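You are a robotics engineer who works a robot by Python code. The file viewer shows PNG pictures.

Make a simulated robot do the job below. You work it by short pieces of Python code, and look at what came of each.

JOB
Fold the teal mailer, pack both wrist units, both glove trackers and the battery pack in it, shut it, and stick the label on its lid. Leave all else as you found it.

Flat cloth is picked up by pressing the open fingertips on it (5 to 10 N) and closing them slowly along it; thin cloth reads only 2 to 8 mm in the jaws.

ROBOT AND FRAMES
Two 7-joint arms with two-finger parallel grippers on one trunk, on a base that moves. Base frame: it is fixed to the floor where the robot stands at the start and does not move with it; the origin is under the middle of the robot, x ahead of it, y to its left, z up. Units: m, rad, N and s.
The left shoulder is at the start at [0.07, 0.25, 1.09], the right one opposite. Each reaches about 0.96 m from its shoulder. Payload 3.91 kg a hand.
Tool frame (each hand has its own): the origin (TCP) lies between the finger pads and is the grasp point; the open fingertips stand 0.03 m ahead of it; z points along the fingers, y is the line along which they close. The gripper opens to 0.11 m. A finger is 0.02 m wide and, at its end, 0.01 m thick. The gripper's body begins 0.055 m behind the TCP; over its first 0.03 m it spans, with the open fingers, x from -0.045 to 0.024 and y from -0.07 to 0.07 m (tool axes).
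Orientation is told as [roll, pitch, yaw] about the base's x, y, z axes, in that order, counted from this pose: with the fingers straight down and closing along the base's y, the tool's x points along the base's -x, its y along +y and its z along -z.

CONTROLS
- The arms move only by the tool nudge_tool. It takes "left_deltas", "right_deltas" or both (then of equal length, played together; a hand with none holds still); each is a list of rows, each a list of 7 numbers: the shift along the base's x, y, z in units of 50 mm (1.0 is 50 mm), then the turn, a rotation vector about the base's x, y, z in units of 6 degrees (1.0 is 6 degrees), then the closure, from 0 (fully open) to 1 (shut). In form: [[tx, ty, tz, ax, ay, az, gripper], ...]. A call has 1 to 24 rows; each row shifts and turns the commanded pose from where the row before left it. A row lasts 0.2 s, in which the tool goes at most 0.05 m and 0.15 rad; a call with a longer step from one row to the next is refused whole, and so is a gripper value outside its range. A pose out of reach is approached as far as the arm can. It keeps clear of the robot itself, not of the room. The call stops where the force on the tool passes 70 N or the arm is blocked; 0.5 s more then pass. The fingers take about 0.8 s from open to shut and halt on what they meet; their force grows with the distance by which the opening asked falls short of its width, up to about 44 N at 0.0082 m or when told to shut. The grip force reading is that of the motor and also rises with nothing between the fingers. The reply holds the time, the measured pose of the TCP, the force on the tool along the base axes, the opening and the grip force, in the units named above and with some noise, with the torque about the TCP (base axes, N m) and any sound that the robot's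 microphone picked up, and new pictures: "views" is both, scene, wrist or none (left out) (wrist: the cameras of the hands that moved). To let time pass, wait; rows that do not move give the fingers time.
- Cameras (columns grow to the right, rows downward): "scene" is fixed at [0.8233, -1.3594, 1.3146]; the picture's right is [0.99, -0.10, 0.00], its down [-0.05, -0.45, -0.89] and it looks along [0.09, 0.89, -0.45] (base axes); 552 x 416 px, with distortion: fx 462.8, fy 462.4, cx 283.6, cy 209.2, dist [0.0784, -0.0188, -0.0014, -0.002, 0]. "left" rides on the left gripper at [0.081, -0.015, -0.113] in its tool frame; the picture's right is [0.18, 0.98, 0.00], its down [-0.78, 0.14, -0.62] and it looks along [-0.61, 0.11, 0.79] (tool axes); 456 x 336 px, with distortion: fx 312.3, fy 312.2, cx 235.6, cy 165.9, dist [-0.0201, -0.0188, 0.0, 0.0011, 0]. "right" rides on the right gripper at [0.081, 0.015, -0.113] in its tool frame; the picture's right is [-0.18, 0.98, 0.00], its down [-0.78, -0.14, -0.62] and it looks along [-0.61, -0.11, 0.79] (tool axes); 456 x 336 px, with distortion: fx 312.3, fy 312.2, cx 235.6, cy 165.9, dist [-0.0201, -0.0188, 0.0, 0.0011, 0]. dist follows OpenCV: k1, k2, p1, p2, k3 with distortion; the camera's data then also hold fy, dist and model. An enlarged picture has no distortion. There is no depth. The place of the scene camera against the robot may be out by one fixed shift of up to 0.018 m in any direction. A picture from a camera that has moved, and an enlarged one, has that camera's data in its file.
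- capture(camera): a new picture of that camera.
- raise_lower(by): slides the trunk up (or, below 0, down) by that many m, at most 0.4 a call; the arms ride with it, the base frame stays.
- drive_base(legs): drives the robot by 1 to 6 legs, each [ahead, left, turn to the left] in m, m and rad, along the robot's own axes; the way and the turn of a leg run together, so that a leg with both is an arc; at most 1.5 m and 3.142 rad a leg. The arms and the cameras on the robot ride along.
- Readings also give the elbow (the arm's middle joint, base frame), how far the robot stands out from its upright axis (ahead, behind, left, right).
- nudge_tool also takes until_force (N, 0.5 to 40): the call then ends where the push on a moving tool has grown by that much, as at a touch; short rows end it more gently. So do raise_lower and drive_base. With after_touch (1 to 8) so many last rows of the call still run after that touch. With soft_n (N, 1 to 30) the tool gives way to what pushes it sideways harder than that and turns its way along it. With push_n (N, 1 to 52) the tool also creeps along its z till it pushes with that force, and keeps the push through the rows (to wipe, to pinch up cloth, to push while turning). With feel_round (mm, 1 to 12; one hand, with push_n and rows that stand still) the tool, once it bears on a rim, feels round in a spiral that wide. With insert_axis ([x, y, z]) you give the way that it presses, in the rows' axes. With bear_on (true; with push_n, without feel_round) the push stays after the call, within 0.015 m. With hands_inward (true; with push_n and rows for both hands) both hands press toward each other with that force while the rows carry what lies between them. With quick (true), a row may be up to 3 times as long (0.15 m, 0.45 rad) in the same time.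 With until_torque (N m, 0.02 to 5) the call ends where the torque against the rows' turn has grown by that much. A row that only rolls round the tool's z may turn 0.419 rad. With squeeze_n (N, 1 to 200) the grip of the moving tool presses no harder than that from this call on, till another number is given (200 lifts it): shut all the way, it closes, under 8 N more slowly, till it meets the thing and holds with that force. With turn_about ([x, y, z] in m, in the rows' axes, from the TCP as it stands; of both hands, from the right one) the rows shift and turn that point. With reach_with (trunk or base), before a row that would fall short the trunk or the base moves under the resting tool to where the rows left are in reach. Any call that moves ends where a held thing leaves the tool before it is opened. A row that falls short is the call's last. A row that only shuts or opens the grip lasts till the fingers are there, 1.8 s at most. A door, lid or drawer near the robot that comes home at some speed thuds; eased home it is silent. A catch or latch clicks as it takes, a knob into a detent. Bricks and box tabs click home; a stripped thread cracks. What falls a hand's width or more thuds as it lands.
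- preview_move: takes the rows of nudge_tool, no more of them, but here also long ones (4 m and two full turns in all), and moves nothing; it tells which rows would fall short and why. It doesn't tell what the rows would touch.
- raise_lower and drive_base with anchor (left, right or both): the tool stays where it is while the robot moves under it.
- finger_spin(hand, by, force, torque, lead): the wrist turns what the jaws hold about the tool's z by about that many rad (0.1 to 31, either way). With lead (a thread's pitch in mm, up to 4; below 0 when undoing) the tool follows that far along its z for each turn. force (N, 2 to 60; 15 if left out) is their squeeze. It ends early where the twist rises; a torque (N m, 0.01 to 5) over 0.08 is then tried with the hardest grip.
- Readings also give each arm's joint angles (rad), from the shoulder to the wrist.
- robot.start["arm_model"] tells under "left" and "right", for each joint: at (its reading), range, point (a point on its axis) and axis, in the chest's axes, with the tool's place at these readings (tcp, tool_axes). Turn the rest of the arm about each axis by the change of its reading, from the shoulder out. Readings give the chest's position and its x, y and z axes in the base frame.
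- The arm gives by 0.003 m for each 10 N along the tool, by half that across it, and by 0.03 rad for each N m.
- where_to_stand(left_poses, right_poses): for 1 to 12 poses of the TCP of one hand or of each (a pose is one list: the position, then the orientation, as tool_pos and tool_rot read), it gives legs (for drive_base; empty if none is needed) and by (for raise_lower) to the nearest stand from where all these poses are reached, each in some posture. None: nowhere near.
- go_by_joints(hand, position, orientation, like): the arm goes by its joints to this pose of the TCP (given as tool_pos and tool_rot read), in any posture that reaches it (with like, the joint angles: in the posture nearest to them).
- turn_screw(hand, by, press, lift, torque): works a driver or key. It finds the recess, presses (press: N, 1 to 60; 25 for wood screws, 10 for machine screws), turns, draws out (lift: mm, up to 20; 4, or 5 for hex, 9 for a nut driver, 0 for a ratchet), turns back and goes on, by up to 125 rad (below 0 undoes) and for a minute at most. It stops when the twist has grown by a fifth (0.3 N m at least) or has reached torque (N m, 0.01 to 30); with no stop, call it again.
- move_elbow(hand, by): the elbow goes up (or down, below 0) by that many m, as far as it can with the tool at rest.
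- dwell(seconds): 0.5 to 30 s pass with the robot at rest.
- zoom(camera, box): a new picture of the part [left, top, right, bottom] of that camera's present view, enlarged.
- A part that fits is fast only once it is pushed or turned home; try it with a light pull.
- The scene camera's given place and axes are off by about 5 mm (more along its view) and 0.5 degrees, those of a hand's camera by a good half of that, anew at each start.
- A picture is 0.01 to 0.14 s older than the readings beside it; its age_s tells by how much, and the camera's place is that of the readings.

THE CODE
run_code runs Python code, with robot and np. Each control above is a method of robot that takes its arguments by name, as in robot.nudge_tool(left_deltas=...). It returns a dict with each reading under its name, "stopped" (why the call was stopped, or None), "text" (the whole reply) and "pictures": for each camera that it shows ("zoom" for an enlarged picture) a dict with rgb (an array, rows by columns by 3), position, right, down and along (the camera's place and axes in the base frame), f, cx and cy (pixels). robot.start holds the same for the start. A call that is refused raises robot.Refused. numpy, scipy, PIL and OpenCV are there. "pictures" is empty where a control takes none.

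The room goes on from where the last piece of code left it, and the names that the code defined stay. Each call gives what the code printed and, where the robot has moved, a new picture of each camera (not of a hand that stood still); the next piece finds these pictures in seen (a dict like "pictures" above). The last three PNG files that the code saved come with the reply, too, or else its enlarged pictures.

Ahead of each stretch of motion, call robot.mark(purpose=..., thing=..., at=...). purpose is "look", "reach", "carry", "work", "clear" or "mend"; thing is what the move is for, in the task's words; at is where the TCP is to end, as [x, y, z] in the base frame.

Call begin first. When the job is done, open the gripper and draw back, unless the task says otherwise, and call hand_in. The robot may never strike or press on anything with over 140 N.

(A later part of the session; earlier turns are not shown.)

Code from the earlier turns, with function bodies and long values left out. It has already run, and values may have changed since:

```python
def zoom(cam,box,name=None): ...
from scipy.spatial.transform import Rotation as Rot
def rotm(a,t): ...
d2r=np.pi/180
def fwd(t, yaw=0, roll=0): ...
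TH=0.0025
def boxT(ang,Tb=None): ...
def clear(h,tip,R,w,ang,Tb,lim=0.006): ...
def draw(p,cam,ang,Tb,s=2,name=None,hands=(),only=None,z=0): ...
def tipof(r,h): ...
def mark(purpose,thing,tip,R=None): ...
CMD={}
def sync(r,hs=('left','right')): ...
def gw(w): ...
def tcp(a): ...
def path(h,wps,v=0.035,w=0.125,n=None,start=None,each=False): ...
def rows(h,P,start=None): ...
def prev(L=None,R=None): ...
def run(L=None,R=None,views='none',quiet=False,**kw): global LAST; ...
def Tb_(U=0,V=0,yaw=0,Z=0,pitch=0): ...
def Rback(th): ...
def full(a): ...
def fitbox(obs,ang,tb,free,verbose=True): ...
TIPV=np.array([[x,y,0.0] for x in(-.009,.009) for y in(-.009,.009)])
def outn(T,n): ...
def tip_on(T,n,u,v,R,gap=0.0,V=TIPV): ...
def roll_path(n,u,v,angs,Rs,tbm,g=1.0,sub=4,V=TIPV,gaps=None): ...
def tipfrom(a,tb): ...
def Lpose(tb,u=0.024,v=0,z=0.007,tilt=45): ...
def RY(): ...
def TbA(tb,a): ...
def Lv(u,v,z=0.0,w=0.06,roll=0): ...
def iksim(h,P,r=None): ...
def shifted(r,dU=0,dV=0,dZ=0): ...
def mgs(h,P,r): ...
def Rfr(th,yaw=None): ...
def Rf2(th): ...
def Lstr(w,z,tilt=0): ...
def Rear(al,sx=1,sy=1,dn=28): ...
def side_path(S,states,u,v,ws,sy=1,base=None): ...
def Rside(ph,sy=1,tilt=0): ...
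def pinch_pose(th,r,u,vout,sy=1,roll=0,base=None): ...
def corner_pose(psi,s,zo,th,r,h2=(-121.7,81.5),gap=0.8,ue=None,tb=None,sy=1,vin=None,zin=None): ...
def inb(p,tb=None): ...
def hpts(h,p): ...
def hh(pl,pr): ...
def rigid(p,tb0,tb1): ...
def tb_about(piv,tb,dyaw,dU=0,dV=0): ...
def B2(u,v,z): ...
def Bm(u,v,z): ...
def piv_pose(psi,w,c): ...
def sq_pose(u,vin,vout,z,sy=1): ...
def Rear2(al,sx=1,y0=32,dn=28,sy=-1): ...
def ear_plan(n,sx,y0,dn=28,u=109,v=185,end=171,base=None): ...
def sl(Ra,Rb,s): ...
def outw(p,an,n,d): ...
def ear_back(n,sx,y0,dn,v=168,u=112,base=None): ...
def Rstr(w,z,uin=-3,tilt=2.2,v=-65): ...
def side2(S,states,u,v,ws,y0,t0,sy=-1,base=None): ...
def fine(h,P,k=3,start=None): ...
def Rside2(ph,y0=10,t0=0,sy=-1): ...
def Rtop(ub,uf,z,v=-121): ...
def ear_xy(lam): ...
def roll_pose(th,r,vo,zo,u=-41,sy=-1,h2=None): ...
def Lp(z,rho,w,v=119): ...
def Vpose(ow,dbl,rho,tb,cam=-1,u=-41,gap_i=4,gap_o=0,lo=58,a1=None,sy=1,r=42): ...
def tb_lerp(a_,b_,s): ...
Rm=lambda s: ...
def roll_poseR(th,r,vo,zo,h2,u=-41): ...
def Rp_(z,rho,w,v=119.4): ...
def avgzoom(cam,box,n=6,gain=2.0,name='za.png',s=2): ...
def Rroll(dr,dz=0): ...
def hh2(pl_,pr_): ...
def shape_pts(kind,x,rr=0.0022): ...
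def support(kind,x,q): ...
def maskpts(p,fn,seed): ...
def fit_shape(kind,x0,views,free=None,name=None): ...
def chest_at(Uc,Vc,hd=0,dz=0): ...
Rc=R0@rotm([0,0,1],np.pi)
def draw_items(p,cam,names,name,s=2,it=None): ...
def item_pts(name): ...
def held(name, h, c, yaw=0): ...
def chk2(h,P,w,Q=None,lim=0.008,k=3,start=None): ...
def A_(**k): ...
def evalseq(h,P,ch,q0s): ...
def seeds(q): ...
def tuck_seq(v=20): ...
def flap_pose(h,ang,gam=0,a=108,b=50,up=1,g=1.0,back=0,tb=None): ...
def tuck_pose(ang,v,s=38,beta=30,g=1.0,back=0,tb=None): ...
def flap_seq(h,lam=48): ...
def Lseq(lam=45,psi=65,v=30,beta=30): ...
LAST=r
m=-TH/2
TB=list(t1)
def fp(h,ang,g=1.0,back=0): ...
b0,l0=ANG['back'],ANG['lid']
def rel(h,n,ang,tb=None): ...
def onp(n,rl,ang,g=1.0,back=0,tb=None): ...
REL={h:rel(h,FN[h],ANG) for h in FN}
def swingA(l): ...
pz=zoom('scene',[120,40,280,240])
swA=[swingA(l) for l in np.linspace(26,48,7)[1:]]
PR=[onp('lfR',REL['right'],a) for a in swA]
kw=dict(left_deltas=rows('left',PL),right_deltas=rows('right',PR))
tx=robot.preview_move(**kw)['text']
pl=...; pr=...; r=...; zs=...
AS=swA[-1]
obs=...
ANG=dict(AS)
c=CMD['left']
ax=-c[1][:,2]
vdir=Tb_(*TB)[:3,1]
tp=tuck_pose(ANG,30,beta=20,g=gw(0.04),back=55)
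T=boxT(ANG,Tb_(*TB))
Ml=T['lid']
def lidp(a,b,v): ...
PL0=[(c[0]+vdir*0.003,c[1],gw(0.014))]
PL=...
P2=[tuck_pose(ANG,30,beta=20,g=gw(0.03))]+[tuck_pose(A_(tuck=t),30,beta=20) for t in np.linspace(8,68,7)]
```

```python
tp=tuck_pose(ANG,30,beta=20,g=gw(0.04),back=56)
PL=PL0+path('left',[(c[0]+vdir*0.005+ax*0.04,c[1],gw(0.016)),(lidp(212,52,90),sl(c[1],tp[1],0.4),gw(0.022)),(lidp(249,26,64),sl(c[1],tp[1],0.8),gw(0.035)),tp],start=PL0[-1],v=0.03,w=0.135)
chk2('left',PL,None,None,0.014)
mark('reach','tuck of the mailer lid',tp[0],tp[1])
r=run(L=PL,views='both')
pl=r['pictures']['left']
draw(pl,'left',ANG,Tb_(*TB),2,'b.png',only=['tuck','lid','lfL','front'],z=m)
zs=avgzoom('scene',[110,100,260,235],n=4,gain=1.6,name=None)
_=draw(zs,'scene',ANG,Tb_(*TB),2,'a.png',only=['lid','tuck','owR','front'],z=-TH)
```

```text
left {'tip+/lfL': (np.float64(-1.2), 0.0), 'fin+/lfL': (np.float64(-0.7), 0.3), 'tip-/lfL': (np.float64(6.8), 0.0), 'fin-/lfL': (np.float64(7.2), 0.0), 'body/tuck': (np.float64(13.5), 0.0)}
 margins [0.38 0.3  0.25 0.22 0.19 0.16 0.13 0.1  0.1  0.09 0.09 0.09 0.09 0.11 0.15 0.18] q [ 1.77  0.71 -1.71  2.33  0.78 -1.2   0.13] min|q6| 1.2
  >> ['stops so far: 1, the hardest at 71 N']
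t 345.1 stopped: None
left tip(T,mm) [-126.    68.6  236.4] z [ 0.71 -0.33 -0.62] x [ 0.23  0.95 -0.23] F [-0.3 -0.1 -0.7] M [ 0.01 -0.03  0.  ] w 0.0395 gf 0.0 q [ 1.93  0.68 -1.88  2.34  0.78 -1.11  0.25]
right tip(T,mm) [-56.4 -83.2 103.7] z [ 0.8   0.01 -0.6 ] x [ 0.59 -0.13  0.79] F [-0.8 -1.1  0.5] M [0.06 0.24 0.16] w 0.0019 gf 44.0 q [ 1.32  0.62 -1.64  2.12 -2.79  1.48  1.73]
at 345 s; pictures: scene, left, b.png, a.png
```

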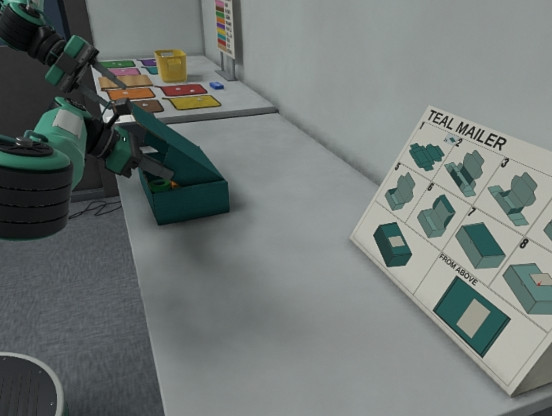

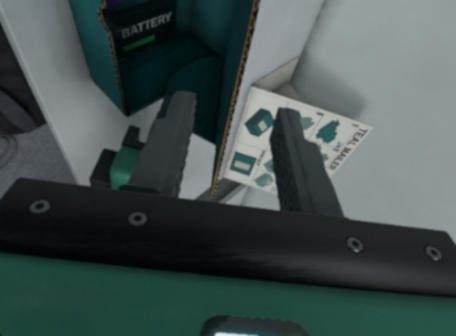

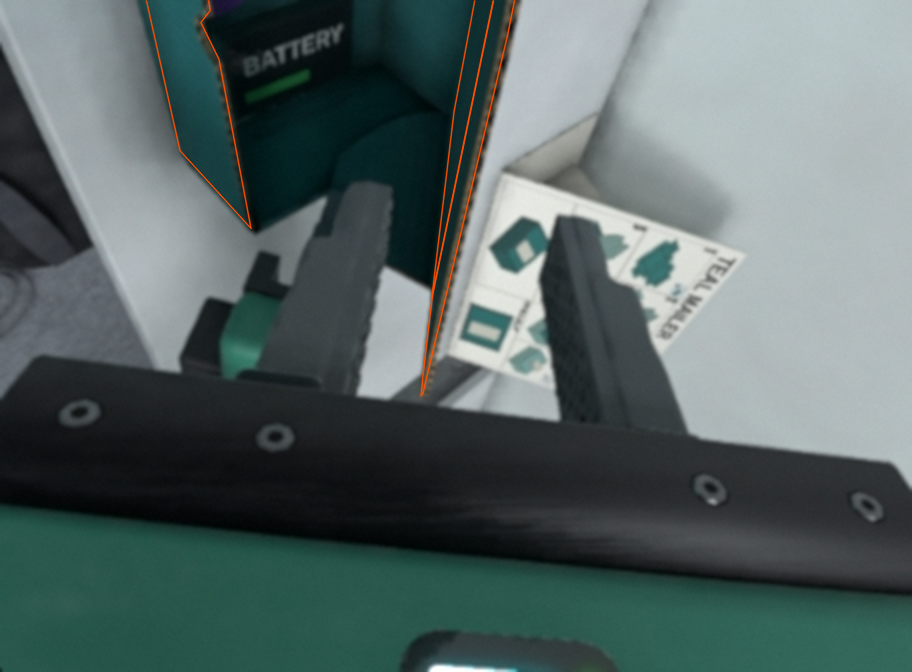

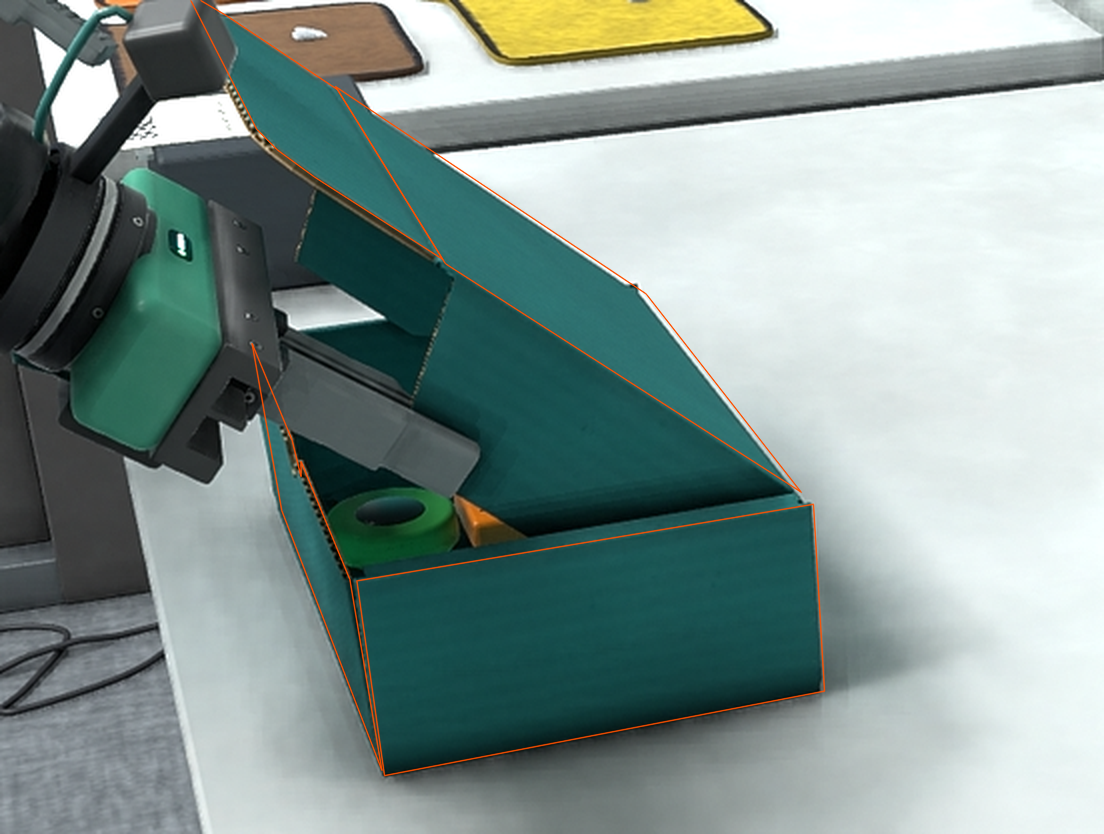

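```python
sync(LAST,['left'])
PL=[tuck_pose(ANG,30,beta=20,g=gw(0.034),back=32),tuck_pose(ANG,30,beta=20,g=gw(0.026),back=10),tuck_pose(ANG,30,beta=20,g=gw(0.02))]
mark('reach','tuck of the mailer lid',PL[-1][0],PL[-1][1])
r=run(L=PL,views='wrist')
print(np.round((tipof(r,'left')[0]-PL[-1][0])*1e3,1))
if np.linalg.norm(r['left_ft_force'])<3:
    r=run(L=[(PL[-1][0],PL[-1][1],1.0)],views='wrist')
    sync(r)
    RT=rel('left','tuck',ANG);print(np.round(RT[0]*1e3,1),np.round(RT[1],3).tolist())
    draw(r['pictures']['left'],'left',ANG,Tb_(*TB),2,'b.png',only=['lid','lfL','front'],z=m)
```

```text
>> ['stops so far: 1, the hardest at 71 N']
t 346.0 stopped: None
left tip(T,mm) [-88.7  50.5 198.9] z [ 0.71 -0.32 -0.63] x [ 0.23  0.95 -0.23] F [ 0.1  0.4 -0.9] M [ 0.02 -0.01  0.01] w 0.0197 gf 0.1 q [ 1.85  0.61 -1.91  2.22  0.7  -1.06  0.24]
right tip(T,mm) [-56.5 -83.3 103.8] z [ 0.8  0.  -0.6] x [ 0.59 -0.13  0.79] F [-1.  -0.5 -0.4] M [-0.01  0.28  0.11] w 0.0019 gf 44.0 q [ 1.33  0.62 -1.64  2.12 -2.78  1.48  1.72]
[-1.7 -0.7 -3.1]
  >> ['stops so far: 1, the hardest at 71 N']
t 346.7 stopped: None
left tip(T,mm) [-87.6  50.  202.1] z [ 0.72 -0.33 -0.62] x [ 0.24  0.94 -0.23] F [ 3.4 -0.4  2.1] M [-0.06 -0.18  0.02] w 0.0021 gf 43.9 q [ 1.85  0.61 -1.91  2.22  0.69 -1.06  0.25]
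right tip(T,mm) [-56.5 -83.2 103.5] z [ 0.8   0.01 -0.6 ] x [ 0.59 -0.13  0.8 ] F [-3.   0.2 -2.1] M [0.04 0.06 0.13] w 0.0019 gf 43.8 q [ 1.32  0.62 -1.64  2.12 -2.79  1.48  1.72]
left meanF [1.2  0.03 0.76]
right meanF [-1.23 -0.19 -0.61]
[348.5  28.8  -0.9] [[-0.344, 0.007, -0.939], [0.939, -0.0, -0.344], [-0.003, -1.0, -0.007]]
at 347 s; pictures: scene, left, b.png
```

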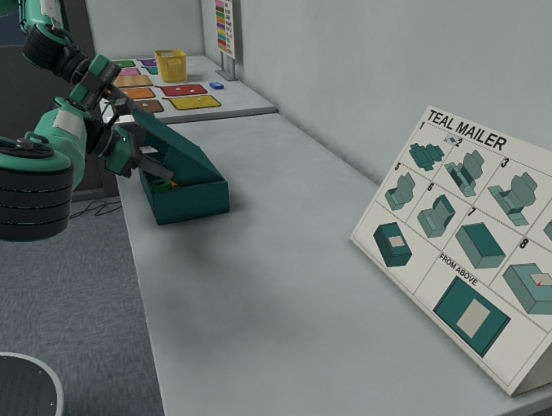

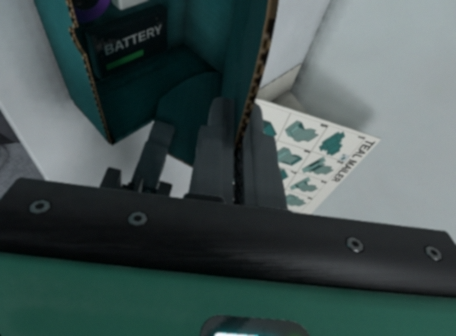

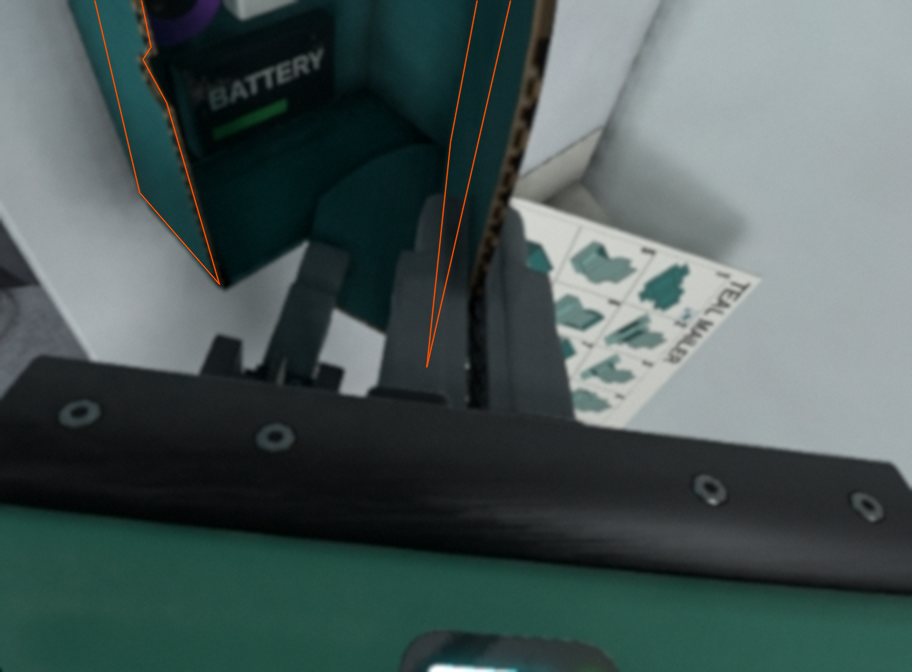

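```python
RT[0][2]=-TH/2
ANG['lfR']=89
c=CMD['right'];ax=-c[1][:,2]
RR=rotm([0,0,1],TB[2]*d2r)@rotm([0,1,0],8*d2r)@Rc   # fingers point 8 deg toward the robot
T=boxT(ANG,Tb_(*TB));Ml=T['lid']
tr,_=tip_on(T,'lid',154.5+118,-35,RR,V=TIPV);nl=outn(T,'lid');print(np.round(RR[:,2],2),inb(tr),nl)
PR0=[(c[0]-vdir*0.003,c[1],gw(0.014))]
PR=PR0+path('right',[(c[0]-vdir*0.005+ax*0.042,c[1],gw(0.016)),(c[0]-vdir*0.06+ax*0.05+[0,0,0.005],sl(c[1],RR,0.12),gw(0.012)),(Bm(-50,-172,185),sl(c[1],RR,0.55),1.0),(Bm(-12,-125,205),sl(c[1],RR,0.85),1.0),(tr+nl*0.025+[0,-0.01,0],RR,1.0),(tr+nl*0.004,RR,1.0)],start=PR0[-1],v=0.03,w=0.13)
n0=5
tks=[0]*n0+list(np.linspace(0,74,len(PR)-n0+1)[1:])
PL=[onp('tuck',RT,A_(tuck=t)) for t in tks]
print(len(PR),np.round(tks,0))
for i,(a,b,t) in enumerate(zip(PL,PR,tks)):
    print(i,round(hh(a,b)*1e3),[x for x in clear('left',a[0],a[1],0.0025,A_(tuck=t),Tb_(*TB),0.025) if '/tuck' not in x],clear('right',b[0],b[1],(1-b[2])*.11,A_(tuck=t),Tb_(*TB),0.014))
print(mgs('left',PL,LAST),mgs('right',PR,LAST));prev(L=PL,R=PR)
```

```text
[-0.14 -0.   -0.99] [  0.2 -44.  151.6] [0.6624 0.0157 0.749 ]
14 [ 0.  0.  0.  0.  0.  8. 16. 25. 33. 41. 49. 58. 66. 74.]
0 78 [] ['tip+/lfR:-1', 'fin+/lfR:1', 'tip-/lfR:9', 'fin-/lfR:9']
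1 85 [] ['tip+/lfR:8', 'tip-/lfR:11']
2 101 [] []
3 126 [] []
4 132 [] []
5 132 [] []
6 138 [] []
7 149 [] []
8 141 [] []
9 142 [] []
10 136 [] []
11 120 [] []
12 106 [] []
13 81 ['body/front:18'] ['tip+/lid:3', 'tip-/lid:3']
(array([0.31, 0.31, 0.31, 0.31, 0.31, 0.26, 0.23, 0.22, 0.23, 0.27, 0.33, 0.41, 0.5 , 0.6 ]), array([ 1.03,  0.58, -1.82,  1.91, -1.31, -1.36,  0.29]), np.float64(1.07)) (array([0.08, 0.11, 0.19, 0.25, 0.29, 0.38, 0.48, 0.55, 0.5 , 0.43, 0.4 , 0.39, 0.38, 0.41]), array([ 1.67,  0.25, -1.69,  1.23, -1.33,  1.6 ,  0.95]), np.float64(1.4))
every row is in reach
at 347 s; pictures: scene
```

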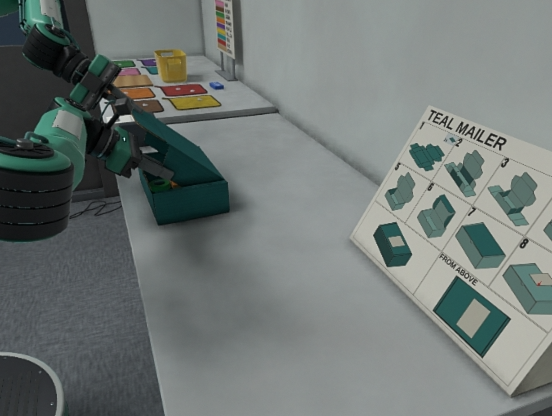

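```python
PR=PR0+path('right',[(c[0]-vdir*0.005+ax*0.042,c[1],gw(0.016)),(c[0]-vdir*0.06+ax*0.05+[0,0,0.005],sl(c[1],RR,0.12),gw(0.012)),(Bm(-50,-172,185),sl(c[1],RR,0.55),1.0),(Bm(-12,-125,205),sl(c[1],RR,0.85),1.0),(tr+nl*0.025+[0,-0.01,0],RR,1.0),(tr+nl*0.005,RR,1.0)],start=PR0[-1],n=16)
tks=[0]*n0+list(np.linspace(0,72,len(PR)-n0+1)[1:])
PL=[onp('tuck',RT,A_(tuck=t)) for t in tks]
mark('work','tuck of the mailer lid',PL[-1][0],PL[-1][1])
r=run(L=PL,R=PR,views='both')
for h,P in(('left',PL),('right',PR)): print(h,np.round((tipof(r,h)[0]-P[-1][0])*1e3,1),np.round(Rot.from_matrix(tipof(r,h)[1]@P[-1][1].T).as_rotvec()/d2r,1))
ANG['tuck']=72
pl=r['pictures']['left']
draw(pl,'left',ANG,Tb_(*TB),2,'b.png',only=['tuck','lid','lfL','front'],z=m)
zs=avgzoom('scene',[110,100,260,235],n=4,gain=1.6,name=None)
_=draw(zs,'scene',ANG,Tb_(*TB),2,'a.png',only=['lid','tuck','owR','front'],z=-TH)
```

```text
>> ['stops so far: 1, the hardest at 71 N']
t 351.1 stopped: None
left tip(T,mm) [-92.   50.2 157.3] z [ 0.82 -0.33  0.47] x [0.28 0.95 0.17] F [-0.7 -1.5 -0.5] M [ 0.02  0.23 -0.03] w 0.0021 gf 43.8 q [ 1.3   0.49 -2.14  1.96 -1.1  -1.6   0.37]
right tip(T,mm) [-13.9 -21.  154.1] z [-0.14 -0.01 -0.99] x [ 0.99  0.02 -0.14] F [ 0.6 -1.3  0.3] M [0.03 0.   0.  ] w 0.0 gf 34.3 q [ 1.55  0.25 -1.48  1.24 -1.5   1.73  0.98]
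left [-0.3  0.2  0.1] [-0.   1.  -0.1]
right [ 1.7  0.1 -1.3] [-0.1 -0.  -0. ]
at 351 s; pictures: scene, right, left, b.png, a.png
```

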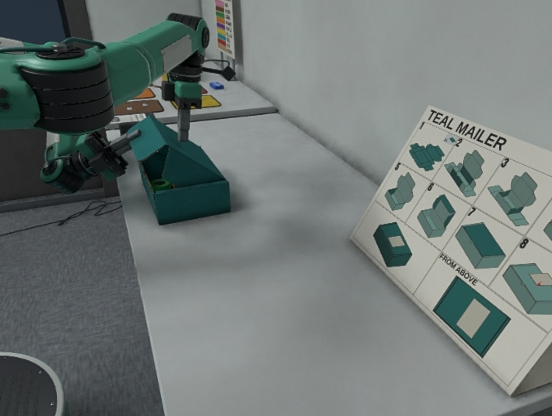

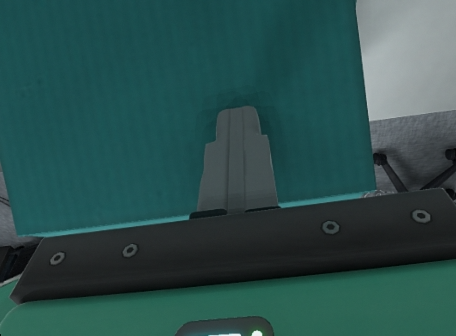

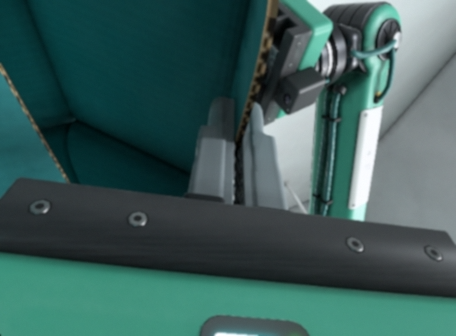

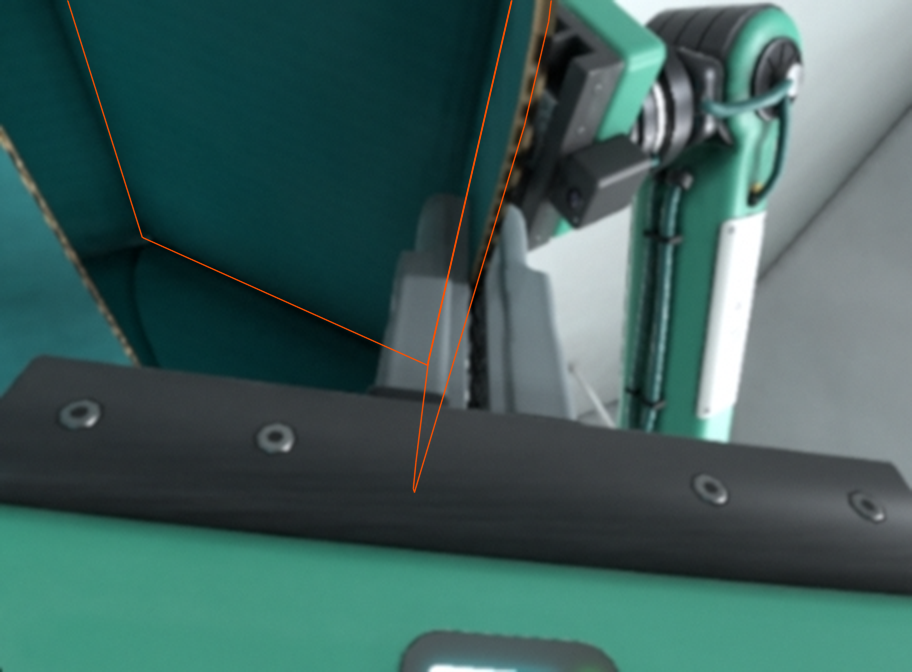

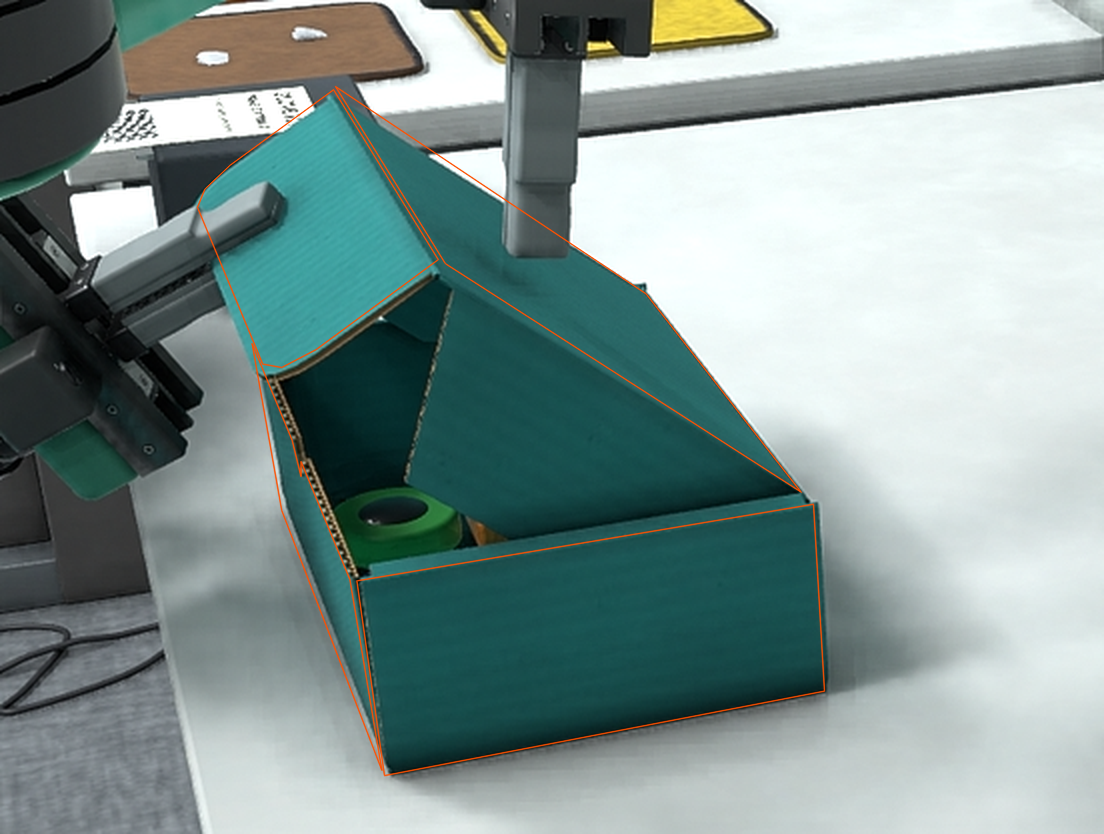

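```python
obs=[('scene',zs,2,(388,773),'owR',-80.6,-122,-TH),('scene',zs,2,(828,688),'owR',80.6,-122,-TH),('scene',zs,2,(819,502),'owR',80.6,-199,-TH),('scene',zs,2,(436,276),'tuck',311,-107.5,m),('scene',zs,2,(408,481),'lfR',279.5,-178.4,m),('scene',zs,2,(451,291),'lfR',303,-114,m),('scene',zs,2,(270,378),'tuck',378.5,-89,m),('scene',zs,2,(335,96),'tuck',310,107.5,-TH),('scene',zs,2,(355,575),'front',-154.5,-120,m)]
a1,t1=fitbox(obs,ANG,TB,['U','yaw','lid','tuck'])
Rp=rotm([0,0,1],(TB[2]-10)*d2r)@rotm([0,1,0],-38*d2r)@fwd(0,-90)
print(np.round(Rp,2))
A0=A_(tuck=38,lid=48.5)
T=boxT(A0,Tb_(*TB));nt=outn(T,'tuck')
tt,k=tip_on(T,'tuck',310+58,22,Rp);print(inb(tt),nt)
PLa=[onp('tuck',RT,A_(tuck=t)) for t in(65,58,51,45)]
p=onp('tuck',RT,A_(tuck=43),g=gw(0.03));ax=-p[1][:,2]
PLb=[p]+path('left',[(p[0]+ax*0.046,p[1],gw(0.03)),(p[0]+ax*0.050+[0,0,0.035],sl(p[1],Rp,0.45),gw(0.01)),(tt+[-0.012,0,0.028],sl(p[1],Rp,0.9),1.0),(tt+nt*0.012,Rp,1.0)],start=p,v=0.03,w=0.13)
PL=PLa+PLb
for i,a in enumerate(PL[4:]): print(i,round(hh(a,CMD['right'])*1e3),[clear('left',a[0],a[1],(1-a[2])*.11,A_(tuck=t,lid=48.5),Tb_(*TB),0.008) for t in(30,38,45)])
print(mgs('left',PL,LAST));prev(L=PL)
```

```text
{'U': -0.0177, 'yaw': 0.9, 'lid': 49.6, 'tuck': 72.5} res mm [ 0.1  1.   0.2  1.9 -0.5  0.6 -0.2 -1.  -0.2 -0.2  1.2  0.  -0.8  0.7  0.2  0.3  0.8  0.6]
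[[ 0.15  0.78  0.61]
 [ 0.99 -0.12 -0.09]
 [-0.    0.62 -0.79]]
[-87.8  29.6 185.6] [0.0523 0.0012 0.9986]
0 82 [['tip+/tuck:1', 'fin+/tuck:-0'], [], []]
1 109 [['tip+/tuck:-0'], [], []]
2 122 [[], [], []]
3 118 [[], [], []]
4 115 [[], [], []]
5 112 [[], [], []]
6 103 [[], [], []]
7 95 [[], [], []]
8 87 [[], [], []]
9 82 [['tip-/tuck:3'], [], []]
(array([0.48, 0.41, 0.34, 0.29, 0.28, 0.21, 0.14, 0.1 , 0.07, 0.08, 0.13, 0.19, 0.27, 0.33]), array([ 1.41,  0.48, -1.35,  2.14,  0.87, -1.67, -0.2 ]), np.float64(1.33))
every row is in reach
at 351 s; pictures: scene
```

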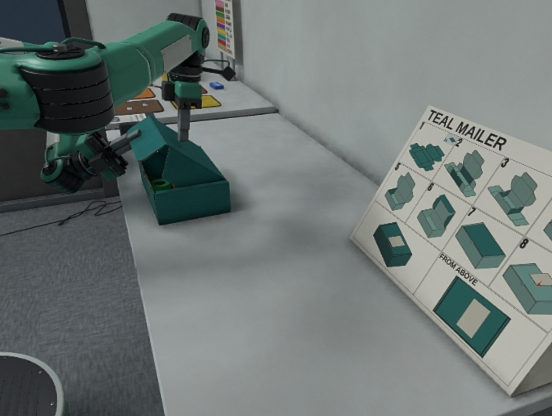

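```python
TB[0]=-0.0186;TB[2]=1.0;ANG['lid']=49.5
sync(LAST,['right'])
T=boxT(ANG,Tb_(*TB));tr,_=tip_on(T,'lid',154.5+118,-35,RR);nl=outn(T,'lid')
print(np.round((CMD['right'][0]-tr)@nl*1e3,1))
PR=path('right',[(tr+nl*0.003,RR,1.0)],n=3)
mark('reach','outer face of the tuck',PL[-1][0],PL[-1][1])
r=run(L=PL,R=PR,views='both')
ANG['tuck']=38
pl=r['pictures']['left']
draw(pl,'left',ANG,Tb_(*TB),2,'b.png',only=['tuck','lid','lfL','front'],z=m)
zs=avgzoom('scene',[110,100,260,235],n=4,gain=1.6,name=None)
_=draw(zs,'scene',ANG,Tb_(*TB),2,'a.png',only=['lid','tuck','owR','front'],z=-TH)
```

```text
7.3
  >> ['stops so far: 1, the hardest at 71 N']
t 354.4 stopped: None
left tip(T,mm) [-108.4   52.3  197.5] z [ 0.6  -0.09 -0.79] x [ 0.15  0.99 -0.  ] F [0.9 0.8 0.7] M [-0.01 -0.02  0.  ] w 0.0 gf 33.7 q [ 1.65  0.51 -1.58  2.14  0.98 -1.5  -0.06]
right tip(T,mm) [-17.  -18.9 153.2] z [-0.14 -0.01 -0.99] x [ 0.99  0.02 -0.14] F [ 1.5 -1.   0.8] M [-0.   -0.04 -0.03] w 0.0 gf 34.0 q [ 1.55  0.26 -1.48  1.26 -1.5   1.73  0.99]
at 354 s; pictures: scene, right, left, b.png, a.png
```

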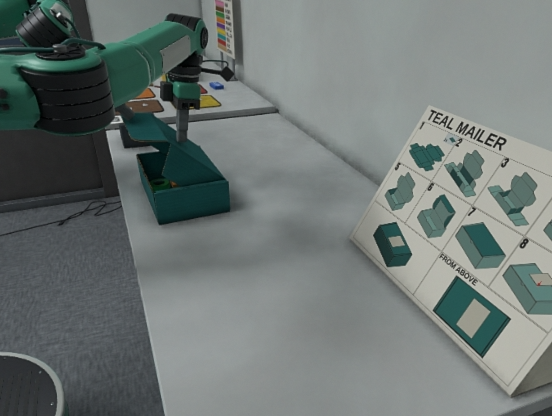

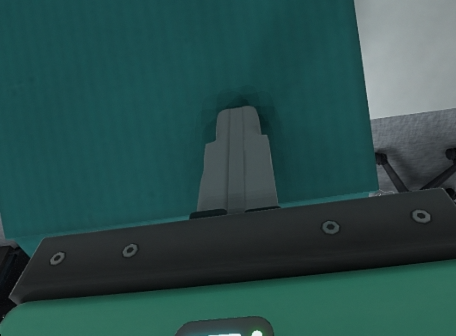

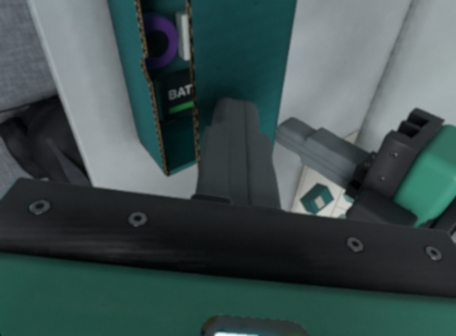

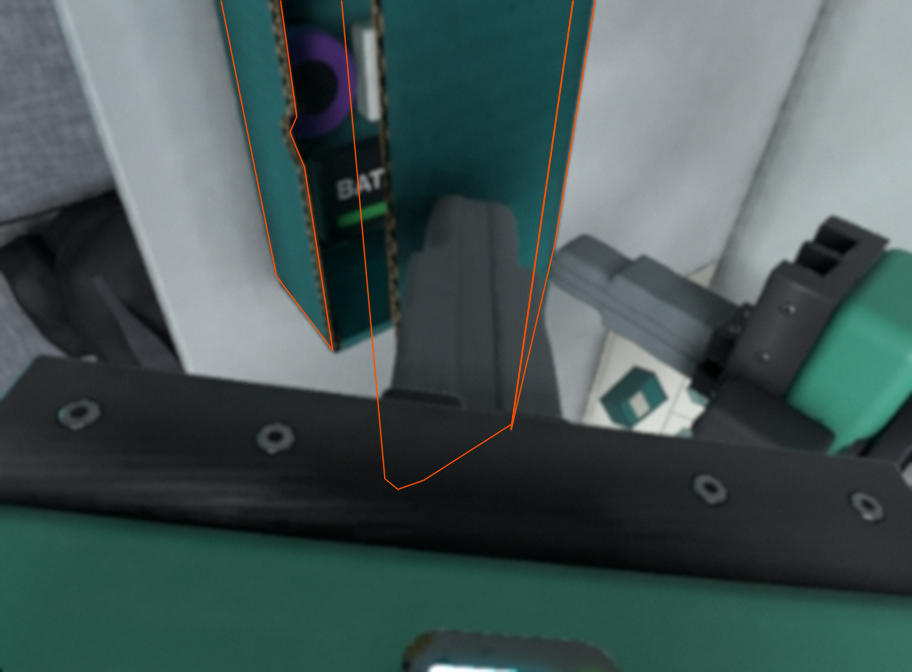

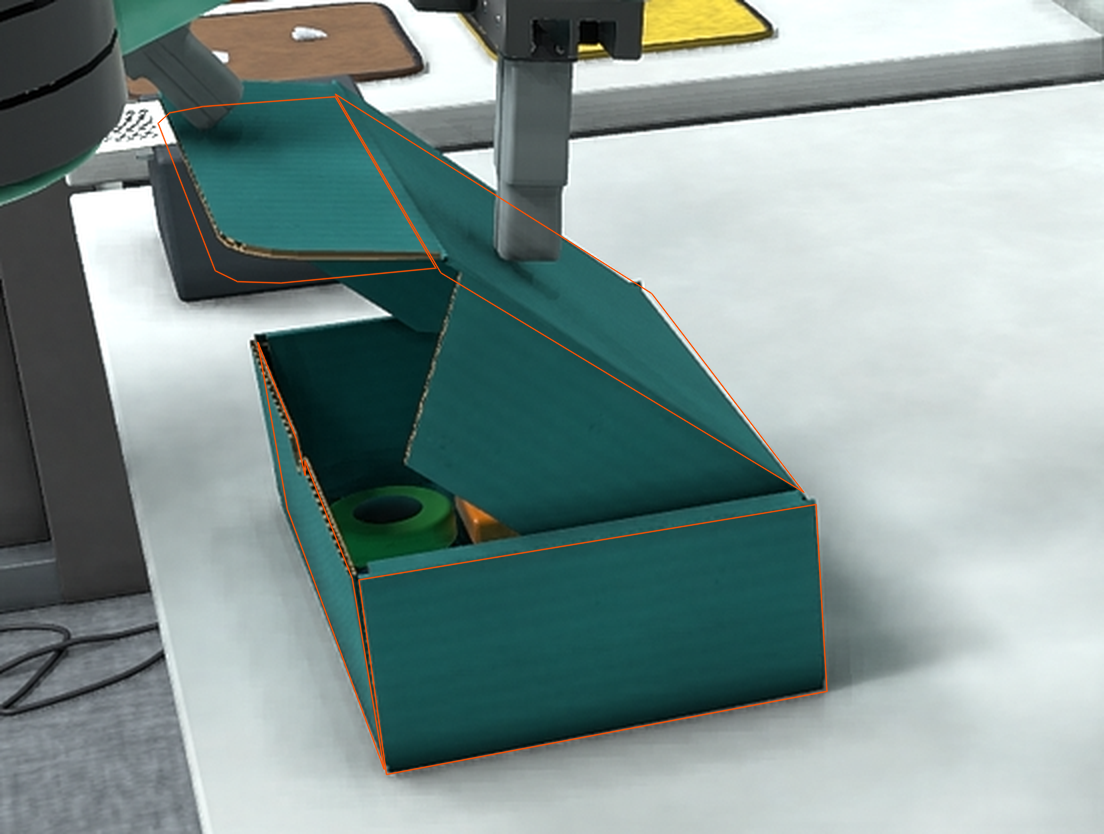

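```python
obs=[('scene',zs,2,(386,773),'owR',-80.6,-122,-TH),('scene',zs,2,(826,688),'owR',80.6,-122,-TH),('scene',zs,2,(817,501),'owR',80.6,-199,-TH),('scene',zs,2,(440,260),'tuck',311,-107.5,m),('scene',zs,2,(406,462),'lfR',279.5,-178.4,m),('scene',zs,2,(459,274),'lfR',303,-114,m),('scene',zs,2,(220,239),'tuck',378.5,-89,m),('scene',zs,2,(337,82),'tuck',310,107.5,-TH),('scene',zs,2,(354,574),'front',-154.5,-120,m),('scene',zs,2,(253,341),'front',-154.5,120,m),
('left',pl,2,(331,350),'front',-154.5,-120,m),('left',pl,2,(296,166),'front',-154.5,-11,m),('left',pl,2,(290,118),'front',-154.5,11,m)]
a1,t1=fitbox(obs,ANG,TB,['U','V','yaw','lid','tuck','front'])
a2,t2=fitbox(obs,ANG,TB,['U','V','yaw','lid','tuck','front','back'])
sync(LAST)
T=boxT(a1,Tb_(*t1))
for h,n in(('left','tuck'),('right','lid')):
    tip,R,g=CMD[h];W=TIPV@R.T+tip;Q=(W-T[n][:3,3])@T[n][:3,:3];k=np.argmax(Q[:,2]);print(h,np.round(Q[k]*1e3,1))
draw(pl,'left',a1,Tb_(*t1),2,'b.png',only=['tuck','lid','front'],z=m)
_=draw(zs,'scene',a1,Tb_(*t1),2,'a.png',only=['lid','tuck','owR','front'],z=-TH)
```

```text
{'U': -0.0199, 'V': 0.0247, 'yaw': 1.6, 'lid': 47.4, 'tuck': 34.4, 'front': 88.1} res mm [ 0.   0.7 -0.5  0.8 -1.3  0.   0.5 -1.4  0.1  1.   0.6  0.8  0.8  0.  -0.1  0.8 -0.6  0.9 -0.6  0.3 -0.2 -0.4  1.3 -0.1  0.2 -1.2]
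{'U': -0.0192, 'V': 0.0245, 'yaw': 1.6, 'lid': 46.1, 'tuck': 34.9, 'front': 87.6, 'back': 91.5} res mm [ 0.7  0.7  0.1  0.7 -0.6 -0.   0.1 -1.7 -0.5  0.6  0.3  0.4  0.5  0.  -0.3  0.4 -0.6  1.  -0.4  0.4 -0.3 -0.3  1.3 -0.   0.3 -1.1]
left [371.2  22.5  -7.1]
right [272.5 -52.6  -3.3]
at 354 s; pictures: b.png, a.png
```

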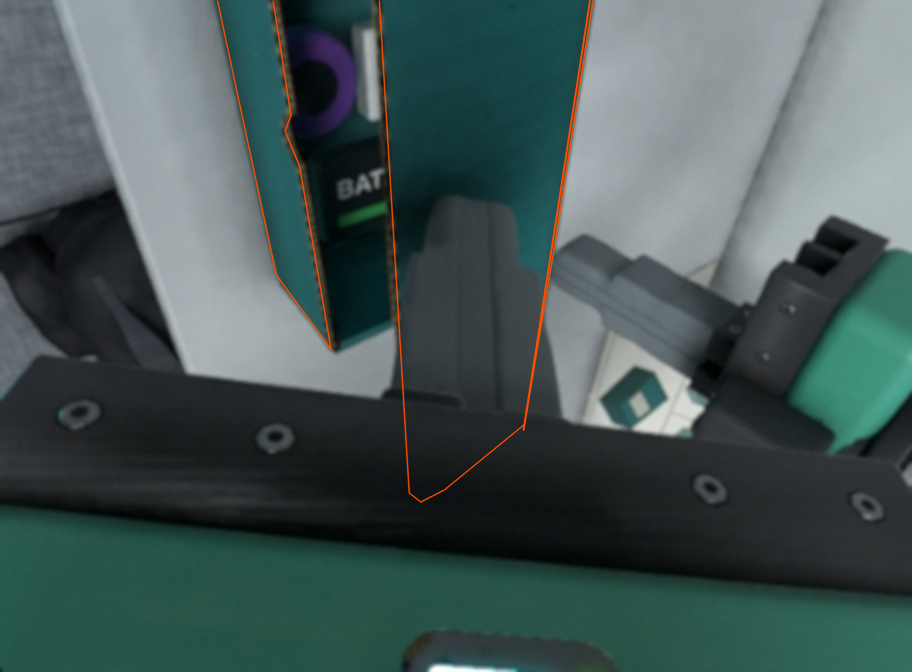

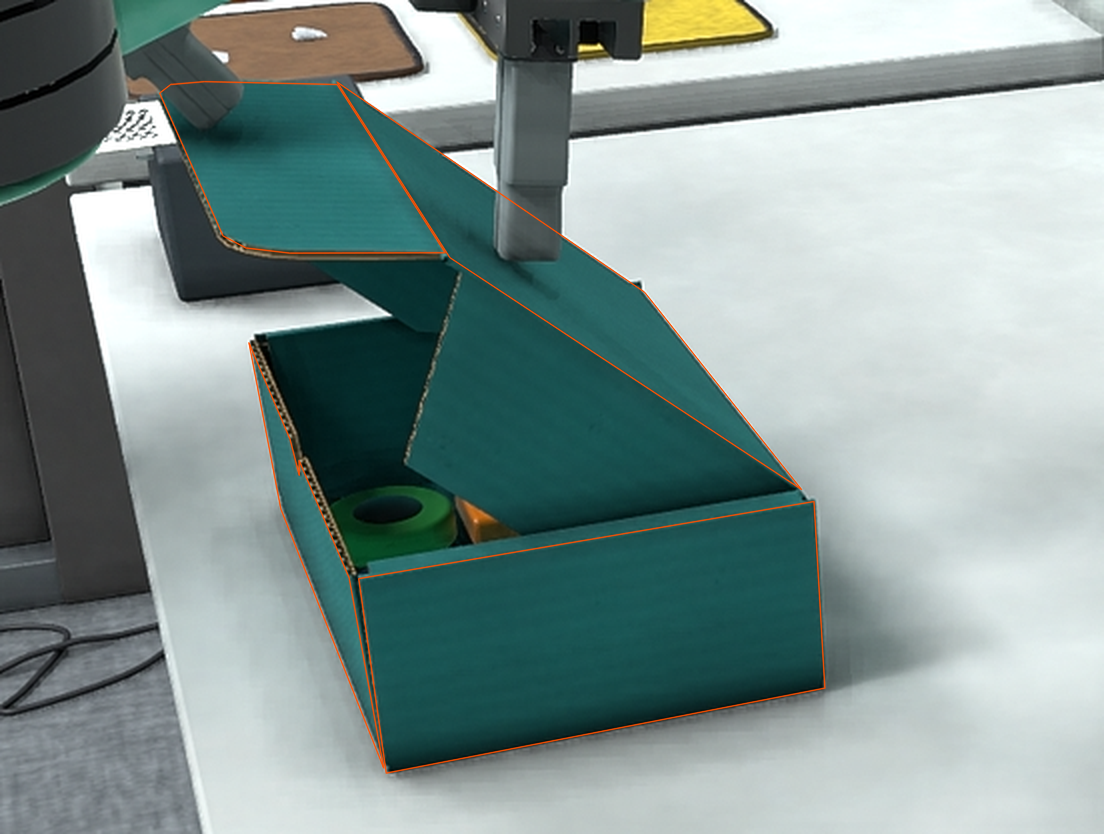

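```python
ANG.update({k:a1[k] for k in('lid','tuck','front')});TB=list(t1)
key=np.array([[ANG['lid'],ANG['tuck']],[49,60],[52,85],[57,108]])
ss=np.linspace(0,3,16)
angs=[A_(lid=np.interp(s,range(4),key[:,0]),tuck=np.interp(s,range(4),key[:,1])) for s in ss]
PL,uvL=roll_path('tuck',367.5,22,angs,[Rp]*len(angs),Tb_(*TB))
RRm=CMD['right'][1]
PR,uvR=roll_path('lid',272.5,-52.6,angs,[RRm]*len(angs),Tb_(*TB))
off=CMD['right'][0]-PR[0][0];print(np.round(off*1e3,1),uvL,uvR)
PR=[(p[0]+off,p[1],p[2]) for p in PR]
print([inb(p[0]).tolist() for p in PL[::3]],min(hh(a,b) for a,b in zip(PL,PR)))
for a,p in list(zip(angs,PL))[::5]: print(clear('left',p[0],p[1],0,a,Tb_(*TB),0.012))
print(mgs('left',PL,LAST))
tx=robot.preview_move(left_deltas=rows('left',PL),right_deltas=rows('right',PR))['text'];print(tx)
if 'every row is in reach' in tx:
    mark('work','tuck of the mailer lid',PL[-1][0],PL[-1][1])
    r=run(L=PL,R=PR,views='both')
    ANG.update(lid=57,tuck=108)
    for h,P in(('left',PL),('right',PR)): print(h,np.round((tipof(r,h)[0]-P[-1][0])*1e3,1))
    pl=r['pictures']['left']
    draw(pl,'left',ANG,Tb_(*TB),2,'b.png',only=['tuck','lid','front'],z=m)
    zs=avgzoom('scene',[110,100,260,235],n=4,gain=1.6,name=None)
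    _=draw(zs,'scene',ANG,Tb_(*TB),2,'a.png',only=['lid','tuck','owR','front'],z=-TH)
```

```text
[ 0.6 -0.   0.6] [346.4779  37.1907] [272.5 -52.6]
[[-84.7, 29.6, 192.6], [-86.7, 29.6, 174.7], [-84.8, 29.6, 157.1], [-80.1, 29.6, 140.7], [-76.3, 29.6, 128.0], [-71.2, 29.6, 116.8]] 0.055021129320242106
['tip+/tuck:6', 'tip-/tuck:-1']
['tip+/tuck:3', 'tip-/tuck:-0']
['tip+/tuck:-0', 'tip-/tuck:1']
['tip+/tuck:-1', 'tip-/tuck:5']
(array([0.38, 0.38, 0.38, 0.38, 0.38, 0.38, 0.38, 0.39, 0.39, 0.4 , 0.4 , 0.41, 0.41, 0.42, 0.42, 0.43]), array([ 1.53,  0.5 , -1.7 ,  2.08,  0.8 , -1.4 , -0.04]), np.float64(1.4))
every row is in reach
  >> ['stops so far: 1, the hardest at 71 N']
t 357.8 stopped: None
left tip(T,mm) [-92.4  52.8 114.5] z [ 0.61 -0.09 -0.79] x [0.15 0.99 0.  ] F [-2.2  0.2  2.2] M [0.03 0.06 0.04] w 0.0 gf 34.6 q [ 1.51  0.5  -1.68  2.09  0.79 -1.42 -0.04]
right tip(T,mm) [-29.9 -19.4 135.4] z [-0.14 -0.01 -0.99] x [ 0.99  0.02 -0.14] F [ 0.1 -0.1 -0.6] M [0.03 0.   0.06] w 0.0 gf 33.8 q [ 1.53  0.28 -1.48  1.32 -1.52  1.71  1.02]
left [-0.5  0.6 -2.2]
right [-0.8 -0.1 -2.2]
at 358 s; pictures: scene, right, left, b.png, a.png
```

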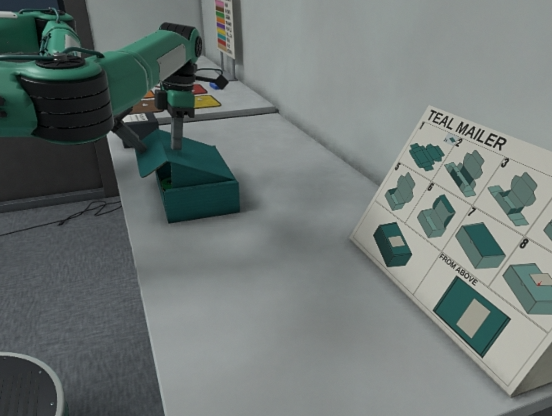

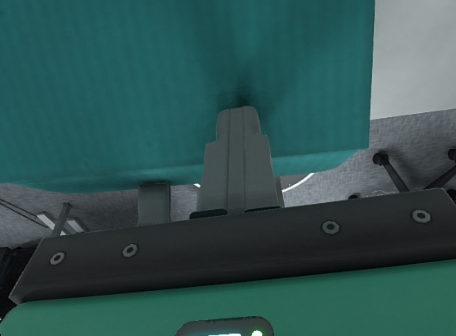

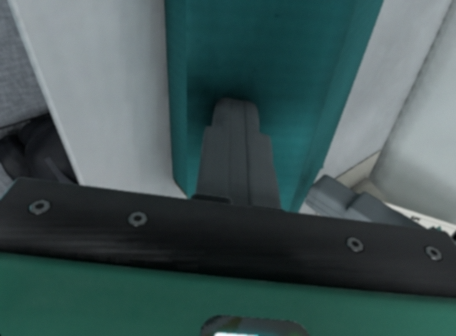

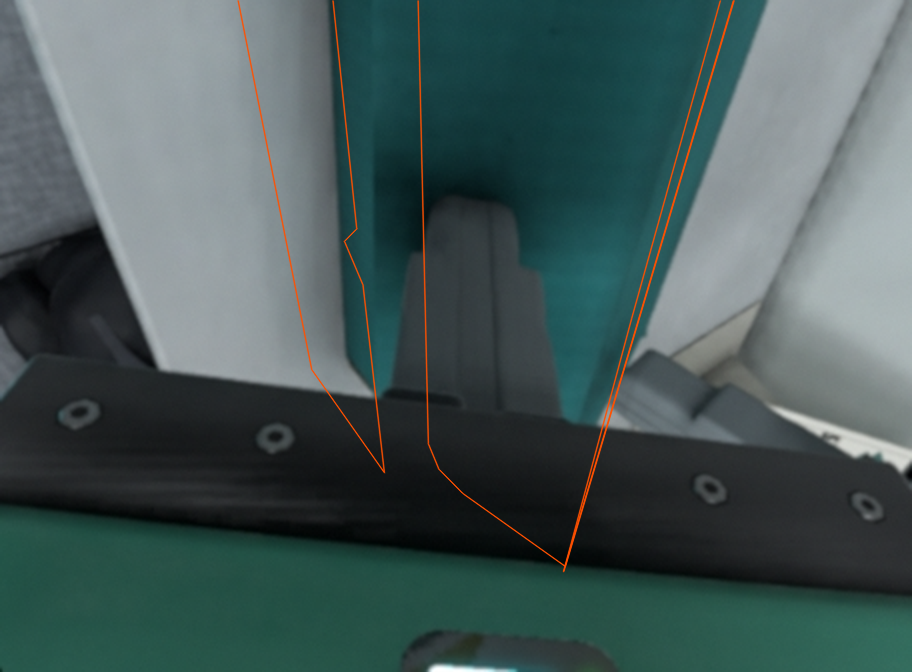

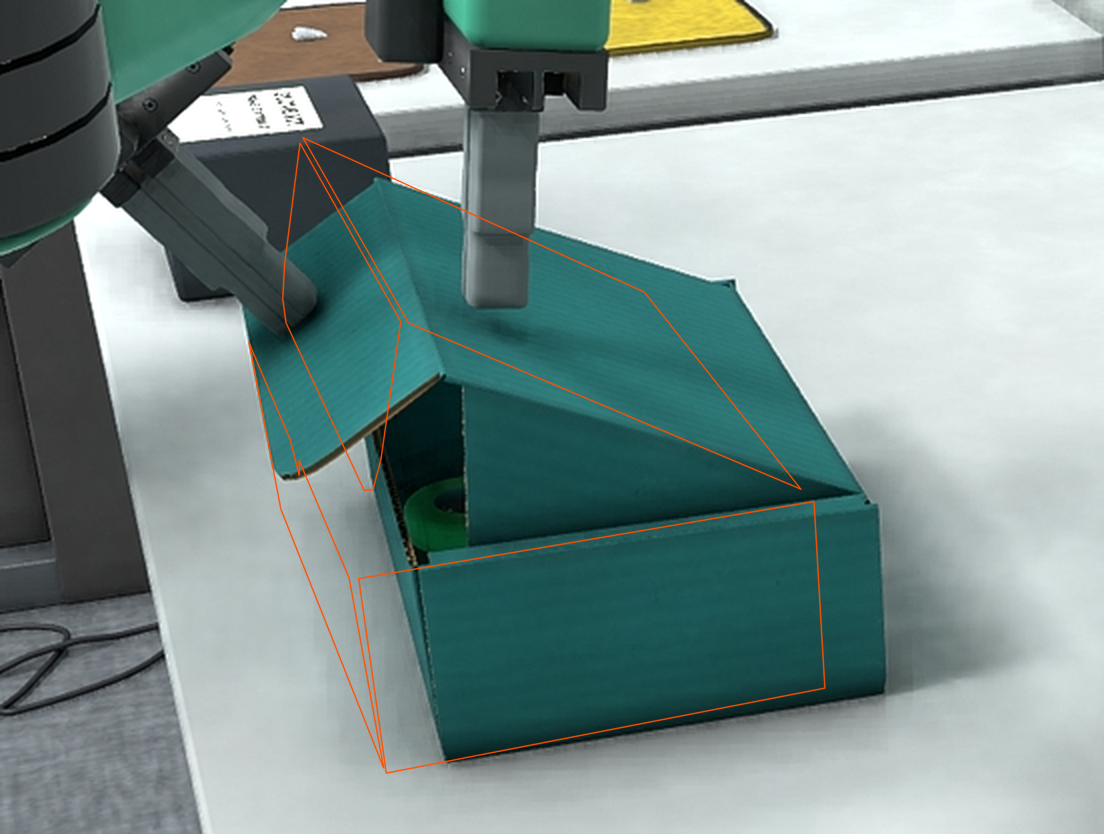

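```python
obs=[('scene',zs,2,(446,760),'owR',-80.6,-122,-TH),('scene',zs,2,(886,692),'owR',80.6,-122,-TH),('scene',zs,2,(878,503),'owR',80.6,-199,-TH),('scene',zs,2,(443,376),'tuck',311,-107.5,m),('scene',zs,2,(463,386),'lfR',303,-114,m),('scene',zs,2,(283,477),'tuck',378.5,-89,m),('scene',zs,2,(377,179),'lid',310,112,-TH),('scene',zs,2,(417,567),'front',-154.5,-120,m),('scene',zs,2,(735,281),'owL',80.6,199,0),
('left',pl,2,(349,358),'front',-79.5,-120,-TH)]
a1,t1=fitbox(obs,A_(lid=67,tuck=55),[0.005,0.02,-3,0],['U','V','yaw','lid','tuck'])
sync(LAST)
T=boxT(a1,Tb_(*t1))
for h,n in(('left','tuck'),('right','lid')):
    tip,R,g=CMD[h];W=TIPV@R.T+tip;Q=(W-T[n][:3,3])@T[n][:3,:3];print(h,np.round(Q*1e3,1).tolist())
draw(pl,'left',a1,Tb_(*t1),2,'b.png',only=['tuck','lid','front'],z=m)
draw(seen['right'],'right',a1,Tb_(*t1),2,'c.png',only=['tuck','lid'],z=-TH)
_=draw(zs,'scene',a1,Tb_(*t1),2,'a.png',only=['lid','tuck','owR','front'],z=-TH)
```

```text
{'U': 0.0098, 'V': 0.0193, 'yaw': -2.4, 'lid': 65.3, 'tuck': 57.6} res mm [ 0.1  1.4  0.5  0.4  0.1  0.3  0.2 -0.3  1.   1.  -0.   0.   0.2 -0.2 -0.5 -0.3 -0.5  0.  -1.8 -2.6]
left [[366.1, 21.1, -4.2], [348.3, 19.5, -5.6], [364.5, 39.0, -3.2], [346.6, 37.4, -4.6]]
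right [[295.5, -31.9, -6.8], [294.5, -49.8, -7.3], [278.3, -30.7, -11.8], [277.2, -48.7, -12.3]]
at 358 s; pictures: b.png, c.png, a.png
```

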